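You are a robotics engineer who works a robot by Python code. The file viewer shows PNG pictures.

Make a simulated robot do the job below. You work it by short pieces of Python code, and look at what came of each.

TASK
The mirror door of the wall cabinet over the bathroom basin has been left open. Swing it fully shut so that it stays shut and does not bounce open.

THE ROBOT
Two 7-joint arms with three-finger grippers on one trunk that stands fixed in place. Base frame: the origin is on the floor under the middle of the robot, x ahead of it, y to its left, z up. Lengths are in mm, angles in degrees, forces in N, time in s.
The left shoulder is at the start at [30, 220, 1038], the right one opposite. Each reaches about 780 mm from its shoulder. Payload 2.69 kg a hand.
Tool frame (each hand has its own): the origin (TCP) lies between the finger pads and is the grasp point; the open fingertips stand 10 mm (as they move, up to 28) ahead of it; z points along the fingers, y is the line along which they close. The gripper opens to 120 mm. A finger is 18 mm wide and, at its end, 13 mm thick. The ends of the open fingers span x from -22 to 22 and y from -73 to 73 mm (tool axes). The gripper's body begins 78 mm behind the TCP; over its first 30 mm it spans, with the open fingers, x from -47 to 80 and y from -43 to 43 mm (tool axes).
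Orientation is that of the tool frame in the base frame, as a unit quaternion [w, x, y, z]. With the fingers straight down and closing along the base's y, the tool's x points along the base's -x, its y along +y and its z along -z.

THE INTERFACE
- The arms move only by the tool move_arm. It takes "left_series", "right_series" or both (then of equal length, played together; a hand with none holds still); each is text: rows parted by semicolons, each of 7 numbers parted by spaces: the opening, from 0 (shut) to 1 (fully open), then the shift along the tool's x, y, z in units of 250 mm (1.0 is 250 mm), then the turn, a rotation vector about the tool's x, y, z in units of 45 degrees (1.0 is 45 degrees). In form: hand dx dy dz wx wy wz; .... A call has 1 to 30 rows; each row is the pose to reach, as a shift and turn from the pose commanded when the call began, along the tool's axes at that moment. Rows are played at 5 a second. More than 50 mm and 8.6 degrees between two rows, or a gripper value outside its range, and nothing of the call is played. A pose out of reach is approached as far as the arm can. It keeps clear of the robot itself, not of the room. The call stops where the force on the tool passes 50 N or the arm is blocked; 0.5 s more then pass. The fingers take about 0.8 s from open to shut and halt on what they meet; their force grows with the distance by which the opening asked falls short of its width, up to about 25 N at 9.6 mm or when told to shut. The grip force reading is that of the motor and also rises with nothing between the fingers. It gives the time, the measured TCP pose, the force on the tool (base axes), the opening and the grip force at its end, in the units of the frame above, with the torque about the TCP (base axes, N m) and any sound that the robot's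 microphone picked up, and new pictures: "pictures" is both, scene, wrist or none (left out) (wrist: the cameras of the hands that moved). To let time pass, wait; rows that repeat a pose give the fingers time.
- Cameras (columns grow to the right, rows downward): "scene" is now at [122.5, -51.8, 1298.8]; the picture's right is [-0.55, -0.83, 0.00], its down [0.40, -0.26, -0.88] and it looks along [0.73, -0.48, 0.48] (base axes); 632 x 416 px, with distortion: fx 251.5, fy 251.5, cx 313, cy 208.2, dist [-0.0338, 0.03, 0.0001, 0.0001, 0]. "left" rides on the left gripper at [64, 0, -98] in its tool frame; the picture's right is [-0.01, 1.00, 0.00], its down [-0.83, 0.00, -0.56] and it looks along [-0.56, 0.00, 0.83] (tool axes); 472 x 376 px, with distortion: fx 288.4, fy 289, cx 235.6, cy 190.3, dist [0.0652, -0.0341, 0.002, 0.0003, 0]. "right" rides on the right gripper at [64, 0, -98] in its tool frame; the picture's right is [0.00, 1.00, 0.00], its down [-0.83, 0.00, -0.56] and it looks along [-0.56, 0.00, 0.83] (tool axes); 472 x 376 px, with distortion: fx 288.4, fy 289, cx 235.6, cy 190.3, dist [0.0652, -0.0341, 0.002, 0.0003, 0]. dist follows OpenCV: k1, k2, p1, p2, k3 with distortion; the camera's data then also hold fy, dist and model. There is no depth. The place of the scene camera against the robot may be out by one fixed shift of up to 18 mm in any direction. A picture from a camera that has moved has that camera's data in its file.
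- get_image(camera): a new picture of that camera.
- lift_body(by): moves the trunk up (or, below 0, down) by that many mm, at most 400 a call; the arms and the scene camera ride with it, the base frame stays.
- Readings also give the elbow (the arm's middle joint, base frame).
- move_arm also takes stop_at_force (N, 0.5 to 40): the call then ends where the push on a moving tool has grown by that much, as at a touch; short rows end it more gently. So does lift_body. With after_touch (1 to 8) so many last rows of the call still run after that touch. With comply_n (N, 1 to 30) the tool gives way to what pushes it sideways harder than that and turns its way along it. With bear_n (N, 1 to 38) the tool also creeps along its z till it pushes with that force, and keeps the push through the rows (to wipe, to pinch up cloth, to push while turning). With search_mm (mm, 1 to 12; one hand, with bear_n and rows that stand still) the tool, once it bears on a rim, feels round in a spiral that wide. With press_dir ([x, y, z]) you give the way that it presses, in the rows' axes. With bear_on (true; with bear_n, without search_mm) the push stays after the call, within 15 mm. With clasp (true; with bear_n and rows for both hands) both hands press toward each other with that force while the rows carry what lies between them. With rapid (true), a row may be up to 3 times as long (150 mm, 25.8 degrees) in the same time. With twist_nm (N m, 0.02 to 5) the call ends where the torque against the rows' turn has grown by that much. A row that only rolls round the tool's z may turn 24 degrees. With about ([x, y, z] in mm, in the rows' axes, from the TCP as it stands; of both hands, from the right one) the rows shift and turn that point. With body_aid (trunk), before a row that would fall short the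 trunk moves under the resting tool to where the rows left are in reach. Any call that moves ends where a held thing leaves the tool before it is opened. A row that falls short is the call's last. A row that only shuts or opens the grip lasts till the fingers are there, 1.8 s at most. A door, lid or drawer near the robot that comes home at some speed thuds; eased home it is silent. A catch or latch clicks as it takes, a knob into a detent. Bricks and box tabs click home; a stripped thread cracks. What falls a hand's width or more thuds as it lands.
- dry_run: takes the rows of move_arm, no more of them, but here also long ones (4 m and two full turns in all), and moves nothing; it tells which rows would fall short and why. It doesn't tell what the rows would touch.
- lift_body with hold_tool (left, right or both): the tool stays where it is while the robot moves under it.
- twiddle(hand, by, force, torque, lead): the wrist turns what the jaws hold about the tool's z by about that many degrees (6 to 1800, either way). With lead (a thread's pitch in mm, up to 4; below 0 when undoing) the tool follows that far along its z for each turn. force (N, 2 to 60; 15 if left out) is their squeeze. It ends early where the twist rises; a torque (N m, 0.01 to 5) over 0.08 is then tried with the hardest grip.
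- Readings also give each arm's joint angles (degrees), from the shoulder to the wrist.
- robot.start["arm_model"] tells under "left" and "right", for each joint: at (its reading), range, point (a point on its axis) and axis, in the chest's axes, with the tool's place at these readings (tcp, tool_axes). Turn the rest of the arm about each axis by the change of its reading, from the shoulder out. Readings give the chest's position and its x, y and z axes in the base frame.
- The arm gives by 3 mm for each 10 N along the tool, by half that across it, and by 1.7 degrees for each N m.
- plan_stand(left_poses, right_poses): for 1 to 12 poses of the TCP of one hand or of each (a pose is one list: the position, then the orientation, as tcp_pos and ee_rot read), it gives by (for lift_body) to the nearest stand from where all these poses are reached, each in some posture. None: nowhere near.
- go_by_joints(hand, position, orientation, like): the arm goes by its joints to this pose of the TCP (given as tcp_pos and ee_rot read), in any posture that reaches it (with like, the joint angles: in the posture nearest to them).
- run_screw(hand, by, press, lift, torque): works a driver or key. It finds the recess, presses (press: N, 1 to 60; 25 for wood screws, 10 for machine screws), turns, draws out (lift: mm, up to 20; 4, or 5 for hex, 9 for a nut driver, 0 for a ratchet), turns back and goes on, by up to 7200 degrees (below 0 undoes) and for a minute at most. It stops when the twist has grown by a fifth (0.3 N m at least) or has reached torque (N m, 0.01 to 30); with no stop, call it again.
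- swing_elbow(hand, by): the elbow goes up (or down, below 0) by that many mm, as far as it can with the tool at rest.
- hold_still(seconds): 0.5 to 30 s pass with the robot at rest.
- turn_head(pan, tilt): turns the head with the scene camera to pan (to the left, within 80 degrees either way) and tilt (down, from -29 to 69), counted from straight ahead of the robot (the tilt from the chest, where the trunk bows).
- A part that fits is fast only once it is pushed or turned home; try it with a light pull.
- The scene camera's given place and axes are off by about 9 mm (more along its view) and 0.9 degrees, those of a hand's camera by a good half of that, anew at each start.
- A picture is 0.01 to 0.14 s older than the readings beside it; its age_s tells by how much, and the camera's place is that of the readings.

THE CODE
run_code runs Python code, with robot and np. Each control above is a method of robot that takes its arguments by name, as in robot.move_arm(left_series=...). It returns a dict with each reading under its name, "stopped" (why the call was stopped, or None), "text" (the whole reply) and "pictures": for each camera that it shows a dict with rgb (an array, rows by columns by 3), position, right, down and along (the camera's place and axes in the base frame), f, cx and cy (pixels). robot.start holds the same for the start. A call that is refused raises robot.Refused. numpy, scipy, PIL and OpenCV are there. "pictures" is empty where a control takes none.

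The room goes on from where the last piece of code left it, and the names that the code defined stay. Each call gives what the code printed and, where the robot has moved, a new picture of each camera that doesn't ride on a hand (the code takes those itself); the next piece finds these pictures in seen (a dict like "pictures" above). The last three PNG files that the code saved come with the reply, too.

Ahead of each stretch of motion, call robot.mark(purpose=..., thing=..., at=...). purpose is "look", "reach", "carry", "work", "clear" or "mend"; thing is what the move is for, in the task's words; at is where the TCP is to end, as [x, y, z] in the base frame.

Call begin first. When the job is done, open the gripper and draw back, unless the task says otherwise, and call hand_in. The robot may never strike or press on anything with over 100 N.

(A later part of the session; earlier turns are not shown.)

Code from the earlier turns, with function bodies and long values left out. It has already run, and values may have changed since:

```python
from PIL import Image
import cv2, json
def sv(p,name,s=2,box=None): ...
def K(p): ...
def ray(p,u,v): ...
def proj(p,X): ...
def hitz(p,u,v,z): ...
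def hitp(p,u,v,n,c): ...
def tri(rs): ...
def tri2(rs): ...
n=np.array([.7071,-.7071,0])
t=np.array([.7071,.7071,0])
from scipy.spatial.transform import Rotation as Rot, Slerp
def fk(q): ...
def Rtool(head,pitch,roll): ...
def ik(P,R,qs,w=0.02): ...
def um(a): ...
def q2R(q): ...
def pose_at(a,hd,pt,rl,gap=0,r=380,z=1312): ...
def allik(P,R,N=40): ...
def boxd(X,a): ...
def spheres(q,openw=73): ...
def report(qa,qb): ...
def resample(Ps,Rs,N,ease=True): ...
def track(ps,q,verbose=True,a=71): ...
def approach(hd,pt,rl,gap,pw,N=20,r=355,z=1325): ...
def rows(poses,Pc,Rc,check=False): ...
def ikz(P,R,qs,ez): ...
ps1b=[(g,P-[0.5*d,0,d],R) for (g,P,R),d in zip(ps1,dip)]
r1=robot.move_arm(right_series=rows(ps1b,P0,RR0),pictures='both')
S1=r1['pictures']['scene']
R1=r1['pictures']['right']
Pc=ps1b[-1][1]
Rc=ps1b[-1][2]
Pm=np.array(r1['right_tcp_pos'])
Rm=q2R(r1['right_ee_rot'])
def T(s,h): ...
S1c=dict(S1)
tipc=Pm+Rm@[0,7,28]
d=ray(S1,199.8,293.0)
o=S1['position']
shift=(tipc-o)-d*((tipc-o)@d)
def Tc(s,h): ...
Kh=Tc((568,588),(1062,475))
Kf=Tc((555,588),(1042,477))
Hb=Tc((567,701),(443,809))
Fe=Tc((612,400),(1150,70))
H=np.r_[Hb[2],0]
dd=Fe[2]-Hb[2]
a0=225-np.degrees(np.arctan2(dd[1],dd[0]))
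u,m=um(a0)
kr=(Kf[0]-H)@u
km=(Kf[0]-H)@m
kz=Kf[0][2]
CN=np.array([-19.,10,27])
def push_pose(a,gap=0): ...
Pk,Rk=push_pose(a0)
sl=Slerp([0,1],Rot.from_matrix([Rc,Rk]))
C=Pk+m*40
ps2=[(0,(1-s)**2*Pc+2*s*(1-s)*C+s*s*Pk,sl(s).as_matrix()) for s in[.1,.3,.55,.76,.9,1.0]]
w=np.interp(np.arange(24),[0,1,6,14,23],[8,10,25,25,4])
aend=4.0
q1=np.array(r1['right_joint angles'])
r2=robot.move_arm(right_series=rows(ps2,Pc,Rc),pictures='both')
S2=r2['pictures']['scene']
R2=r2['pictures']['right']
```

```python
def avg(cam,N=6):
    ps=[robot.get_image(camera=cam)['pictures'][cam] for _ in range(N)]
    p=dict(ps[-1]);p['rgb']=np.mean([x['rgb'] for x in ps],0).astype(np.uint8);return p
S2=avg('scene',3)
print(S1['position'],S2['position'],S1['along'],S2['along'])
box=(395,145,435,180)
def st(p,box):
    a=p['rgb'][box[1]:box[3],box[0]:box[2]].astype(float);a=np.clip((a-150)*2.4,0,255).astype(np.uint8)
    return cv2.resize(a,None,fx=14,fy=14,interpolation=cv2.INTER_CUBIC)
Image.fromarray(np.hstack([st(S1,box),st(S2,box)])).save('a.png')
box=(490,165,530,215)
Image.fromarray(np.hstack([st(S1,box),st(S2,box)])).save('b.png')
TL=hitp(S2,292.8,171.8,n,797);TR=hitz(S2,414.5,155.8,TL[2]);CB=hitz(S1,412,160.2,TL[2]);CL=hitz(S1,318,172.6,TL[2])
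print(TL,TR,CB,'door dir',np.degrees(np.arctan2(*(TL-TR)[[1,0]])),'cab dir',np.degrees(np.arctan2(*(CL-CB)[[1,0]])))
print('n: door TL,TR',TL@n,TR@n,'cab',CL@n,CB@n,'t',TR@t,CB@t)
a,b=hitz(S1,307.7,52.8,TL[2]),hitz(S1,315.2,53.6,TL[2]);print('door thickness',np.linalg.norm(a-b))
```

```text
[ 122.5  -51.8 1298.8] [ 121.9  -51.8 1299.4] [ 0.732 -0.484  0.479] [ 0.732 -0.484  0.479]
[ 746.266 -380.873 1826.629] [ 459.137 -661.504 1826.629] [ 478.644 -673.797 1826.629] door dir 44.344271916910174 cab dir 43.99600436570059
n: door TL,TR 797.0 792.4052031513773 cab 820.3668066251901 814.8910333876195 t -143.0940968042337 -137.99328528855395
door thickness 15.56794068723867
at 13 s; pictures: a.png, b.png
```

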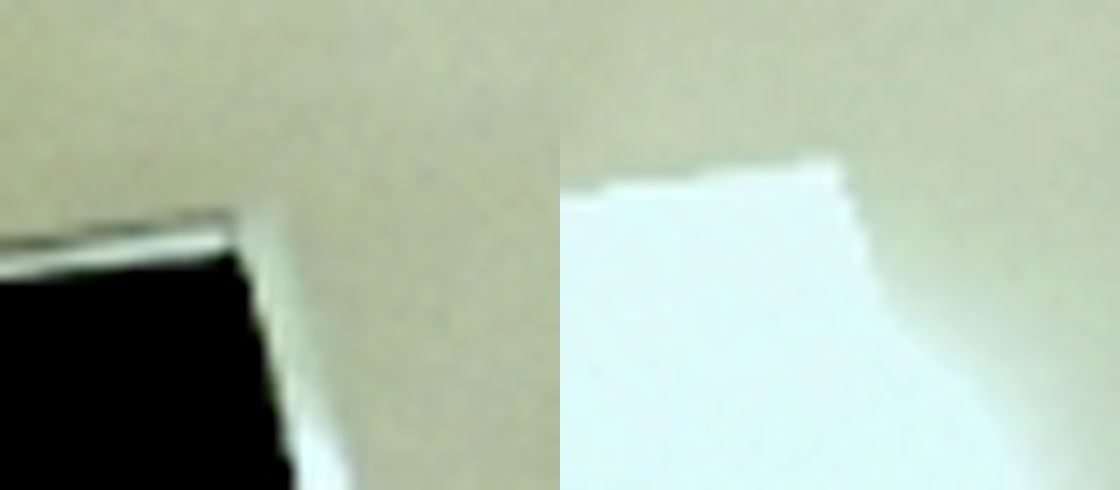

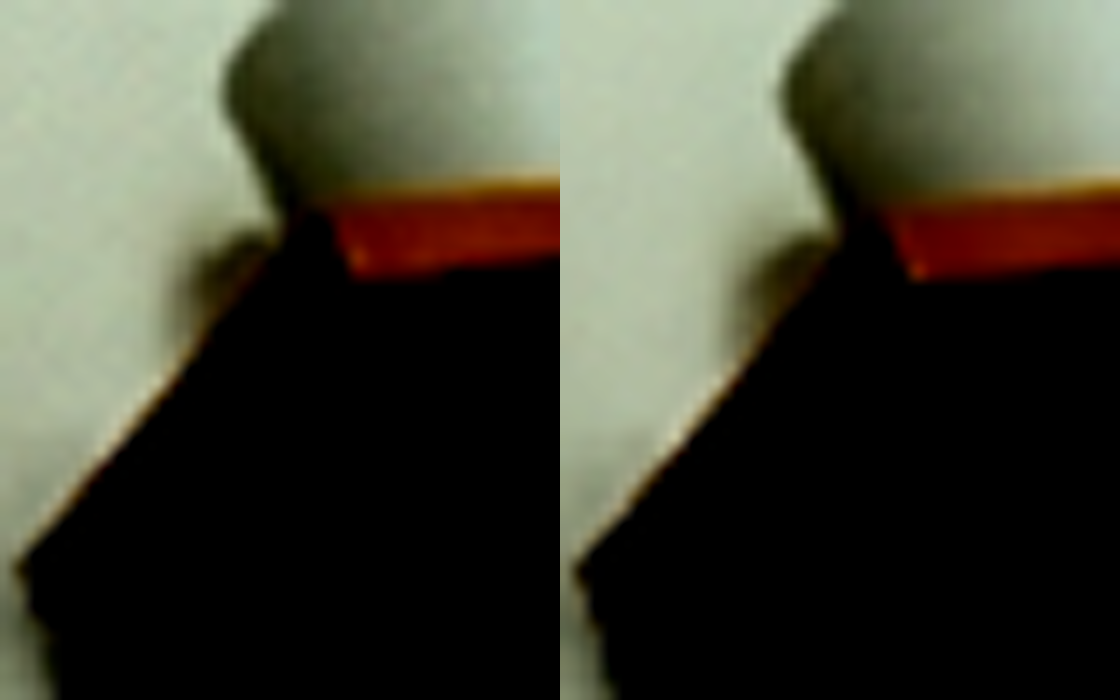

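```python
def edgefit(p,xs,f,half=3,mode='step'):
    im=p['rgb'].astype(float);out=[]
    for x in xs:
        y0=int(round(f(x)));col=im[y0-half:y0+half+1,x].mean(1)
        g=np.diff(col)
        if mode=='fall': g=np.maximum(-g,0)
        else: g=np.abs(g)
        if g.max()<7: continue
        k=g.argmax();lo,hi=max(0,k-1),min(len(g),k+2)
        out.append((x,y0-half+.5+(g[lo:hi]*np.arange(lo,hi)).sum()/g[lo:hi].sum()))
    X=np.array([hitz(p,x,y,TL[2]) for x,y in out]);c=np.polyfit(X@t,X@n,1);res=X@n-np.polyval(c,X@t)
    return len(out),np.degrees(np.arctan(c[0])).round(2),np.polyval(c,[260,-140]).round(1),res.std().round(1)
print('door top',edgefit(S2,range(296,412),lambda x:np.interp(x,[292.8,414.5],[171.8,155.8])))
print('cab top, lower front edge',edgefit(S1,range(321,408),lambda x:np.interp(x,[318,410],[175.2,162.8]),2,'fall'))
print('ceiling line',edgefit(S2,range(200,560),lambda x:np.interp(x,[178,300,450,595],[90.5,65.5,34.5,1]),4))
```

```text
door top (106, np.float64(0.64), array([796.5, 792. ]), np.float64(0.8))
cab top, lower front edge (87, np.float64(0.23), array([830.1, 828.5]), np.float64(0.5))
ceiling line (360, np.float64(0.06), array([435.8, 435.4]), np.float64(0.3))
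at 13 s; pictures: none, as the robot has not moved
```

```python
Pc,Rc=ps2[-1][1],ps2[-1][2]
ds=np.cumsum([4,5,5,3,2]+[1.5]*15)
ps3=[(0,Pc+n*d,Rc) for d in ds]
robot.mark(purpose='work',thing='mirror door',at=(Pc+n*26).round().tolist())
r3=robot.move_arm(right_series=rows(ps3,Pc,Rc),stop_at_force=4,pictures='both')
print(r3['text'],r3['stopped']);print('went',(np.array(r3['right_tcp_pos'])-Pc)@n)
S3=r3['pictures']['scene'];R3=r3['pictures']['right']
print('door top',edgefit(S3,range(296,412),lambda x:np.interp(x,[292.8,414.5],[171.8,155.8])))
sv(S3,'s3.png',4,(250,130,530,416));sv(R3,'r3.png',2)
```

```text
t: 16.1
left_tcp_pos: [336.9, 219.9, 1146.7]
left_ee_rot: [0.001, 0.0, 1.0, 0.0]
left_ft_force: [0.5, -0.8, 0.6]
left_moment: [0.0, 0.03, -0.01]
left_gripper_width: 119.9
left_grasp_force: 0.1
left_joint angles: [169.5, 38.3, 65.9, 85.5, -44.0, -111.5, 45.7]
left_elbow: [153.2, 379.0, 1251.4]
right_tcp_pos: [452.2, -586.4, 1346.4]
right_ee_rot: [0.304, 0.457, -0.166, 0.819]
right_ft_force: [-1.1, 1.3, -0.7]
right_moment: [0.05, 0.02, -0.02]
right_gripper_width: 0.1
right_grasp_force: 20.4
right_joint angles: [113.8, 80.1, 121.6, 95.7, -5.0, 47.5, 65.1]
right_elbow: [99.4, -503.5, 1062.0]
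right joints allow a turn about the tool's z of: [110.0, -240.0]
trunk travel left (down, up): [-402.0, 36.0]
chest position: [10.2, -0.1, 1045.0]
chest axes: [[0.9566, 0.0, -0.2915], [0.0, 1.0, 0.0], [0.2915, 0.0, 0.9566]]
head pan, tilt: [-33.5, -28.6]
stopped in row 12 (right hand): the force on the tool changed by as much as was asked; the commanded pose now lies on the row's line, as far along as the tool got stopped in row 12 (right hand): the force on the tool changed by as much as was asked; the commanded pose now lies on the row's line, as far along as the tool got
went 26.200129885544328
door top (105, np.float64(0.66), array([796.6, 792. ]), np.float64(0.9))
at 16 s; pictures: scene, s3.png, r3.png
```

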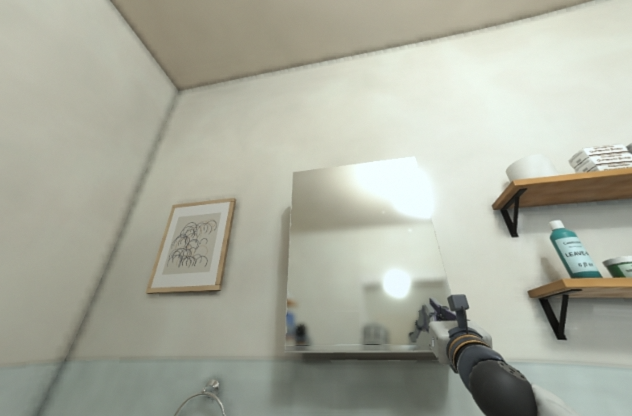

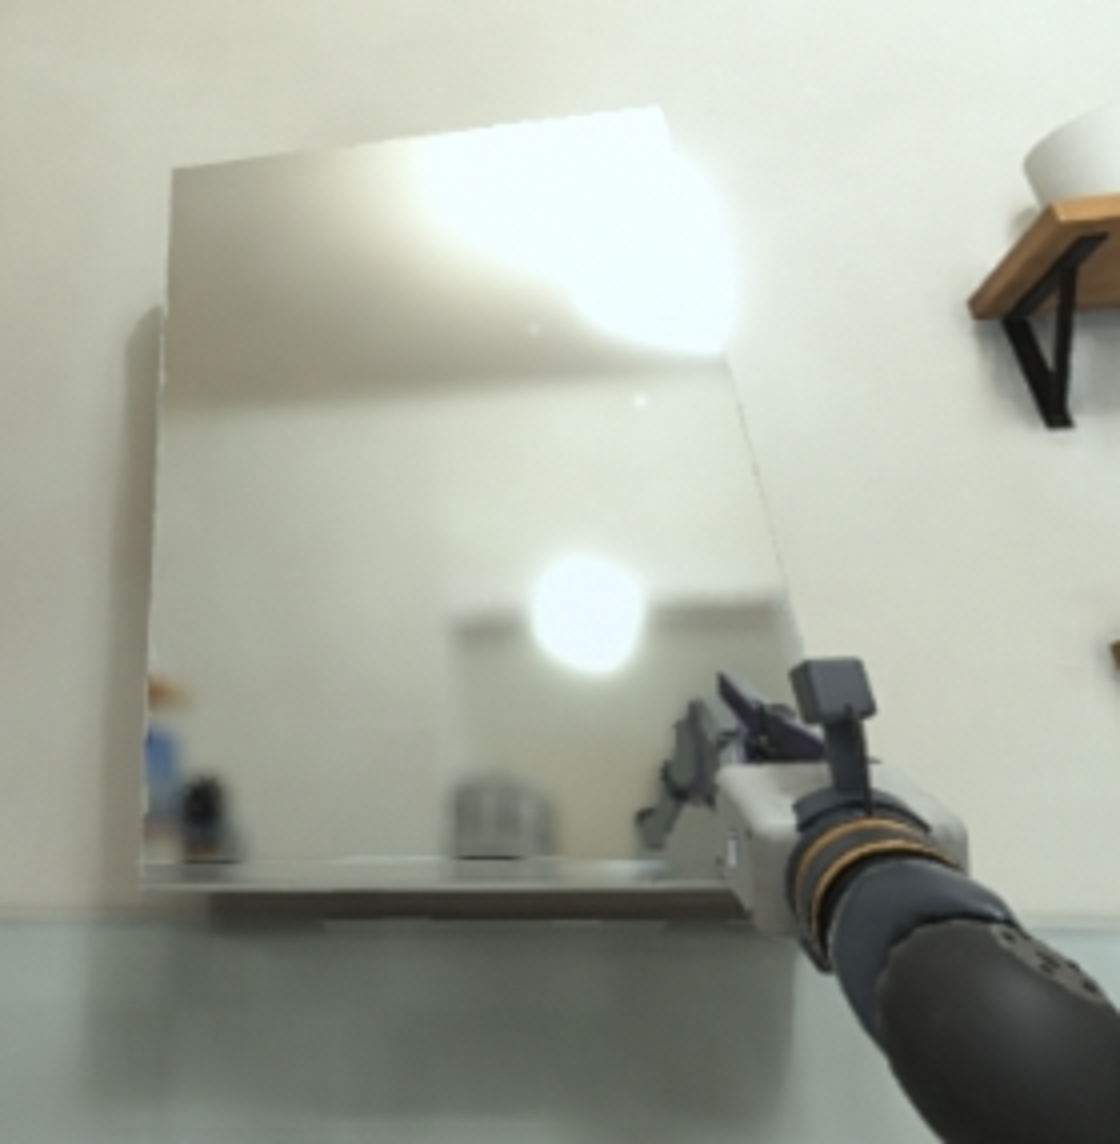

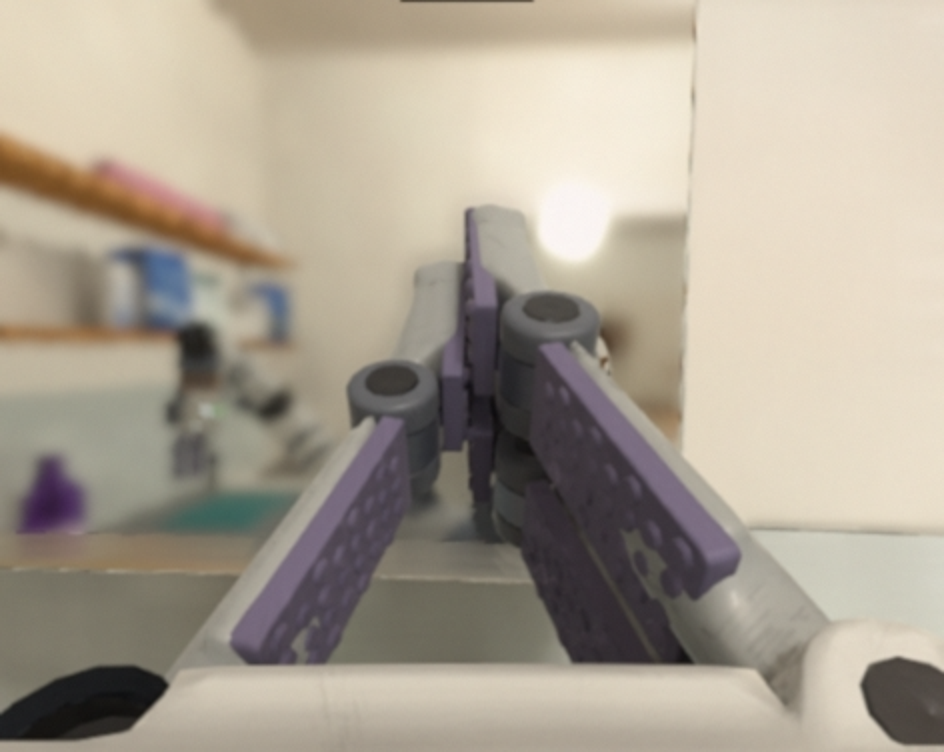

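```python
Pc=np.array(r3['right_tcp_pos']);Rc=q2R(r3['right_ee_rot'])
Pe=Pc-n*130+[0,0,-35];Re=Rtool(-40,40,180);sl=Slerp([0,1],Rot.from_matrix([Rc,Re]))
ps4=[(g,Pc+(Pe-Pc)*s*[1,1,s],sl(s).as_matrix()) for g,s in zip([0,0,.3,.7,1,1,1],[.08,.24,.45,.66,.84,.95,1])]
dr=robot.dry_run(right_series=rows(ps4,Pc,Rc,True))['text'];print(dr)
if dr.startswith('every'):
    robot.mark(purpose='clear',thing='mirror door',at=Pe.round().tolist())
    r4=robot.move_arm(right_series=rows(ps4,Pc,Rc),pictures='both');print(r4['text'])
    S4=r4['pictures']['scene'];R4=r4['pictures']['right']
    print('door top',edgefit(S4,range(296,412),lambda x:np.interp(x,[292.8,414.5],[171.8,155.8])))
    sv(S4,'s4.png',2);sv(R4,'r4.png',2)
```

```text
max step [28.5  1.7]
every row is in reach
t: 18.0
left_tcp_pos: [336.9, 219.8, 1146.7]
left_ee_rot: [0.001, 0.0, 1.0, 0.0]
left_ft_force: [-0.4, 0.3, -0.3]
left_moment: [0.02, 0.0, 0.0]
left_gripper_width: 119.9
left_grasp_force: 0.0
left_joint angles: [169.5, 38.3, 65.9, 85.5, -44.0, -111.5, 45.7]
left_elbow: [153.2, 379.0, 1251.4]
right_tcp_pos: [359.6, -494.6, 1312.1]
right_ee_rot: [0.309, 0.398, -0.147, 0.851]
right_ft_force: [-0.1, -0.4, 0.3]
right_moment: [0.05, -0.03, 0.0]
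right_gripper_width: 120.0
right_grasp_force: 0.1
right_joint angles: [111.2, 95.5, 117.3, 129.2, -13.7, 66.3, 77.8]
right_elbow: [26.3, -511.3, 1047.6]
right joints allow a turn about the tool's z of: [90.0, -250.0]
trunk travel left (down, up): [-402.0, 36.0]
chest position: [10.3, -0.1, 1045.0]
chest axes: [[0.9566, 0.0, -0.2915], [0.0, 1.0, 0.0], [0.2915, 0.0, 0.9566]]
head pan, tilt: [-33.5, -28.6]
door top (104, np.float64(0.59), array([796.4, 792.3]), np.float64(0.8))
at 18 s; pictures: scene, s4.png, r4.png
```

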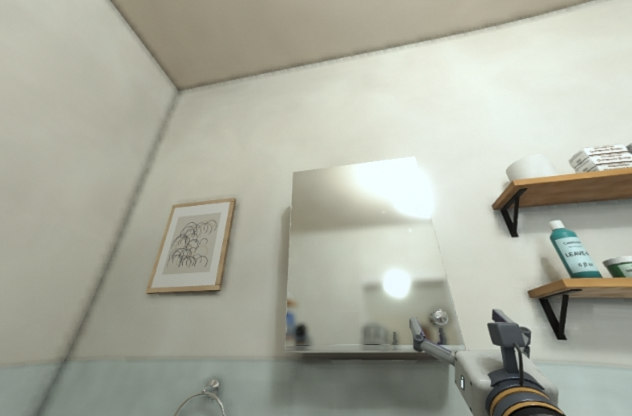

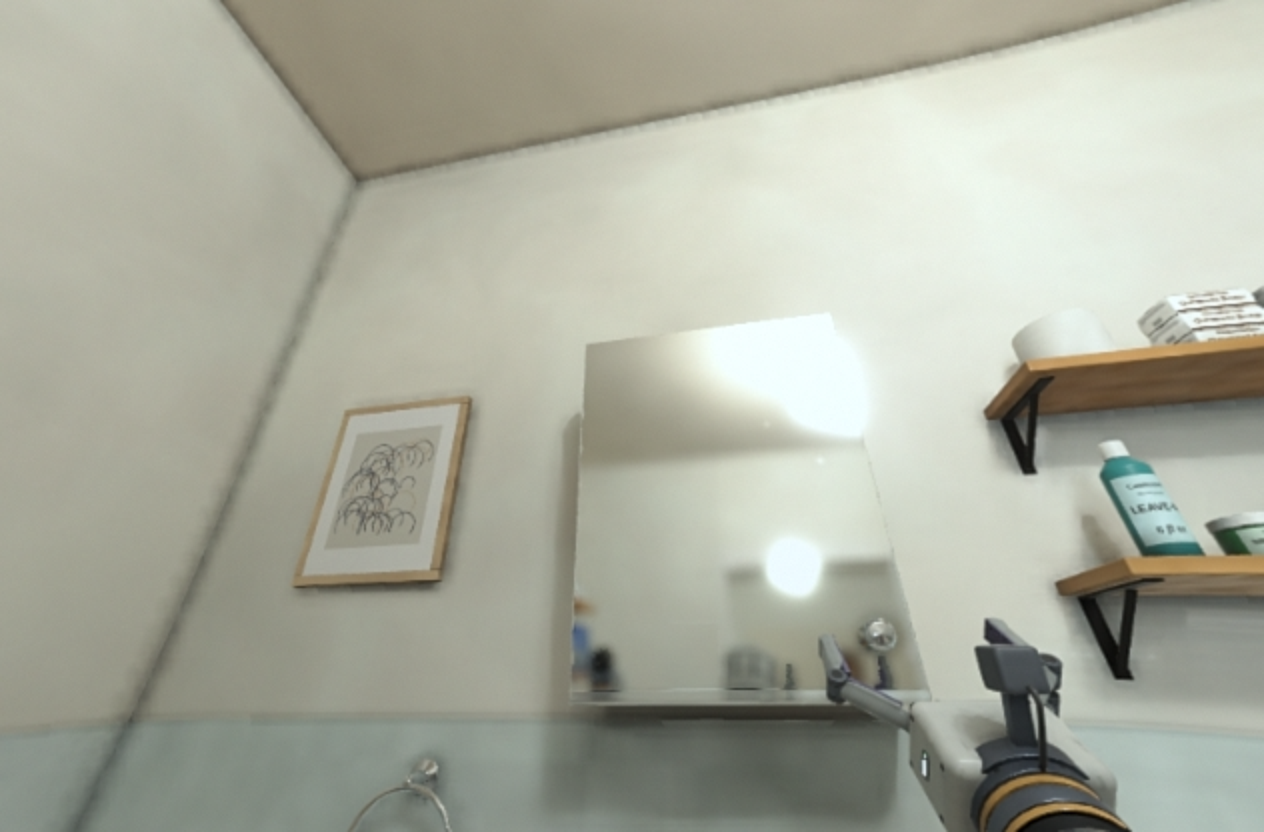

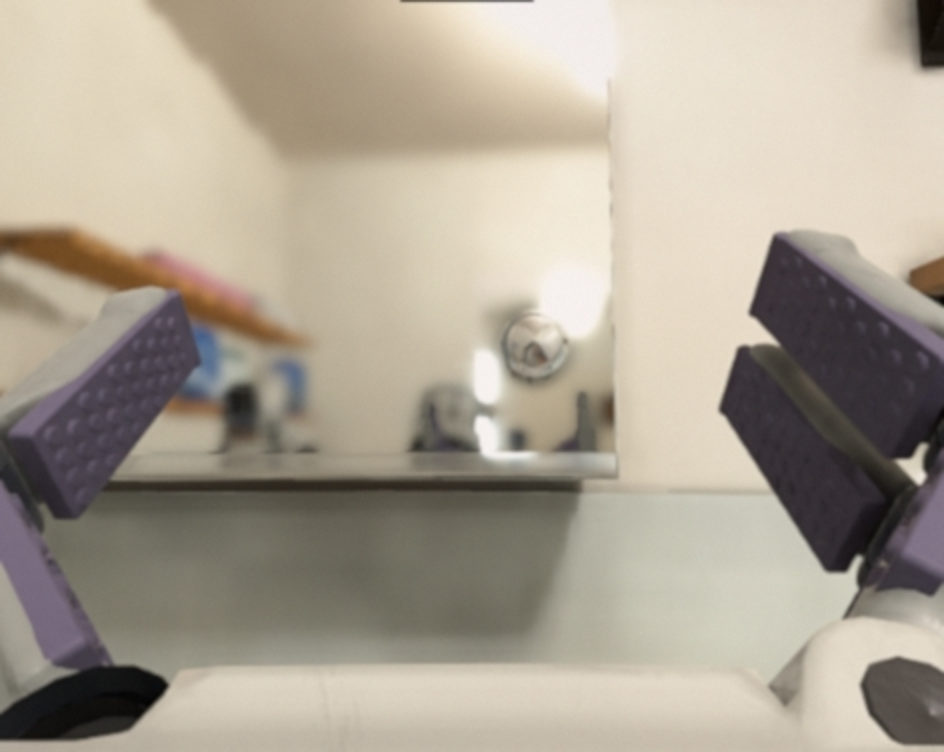

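Request:
hand_in()

```text
Handed in.
```

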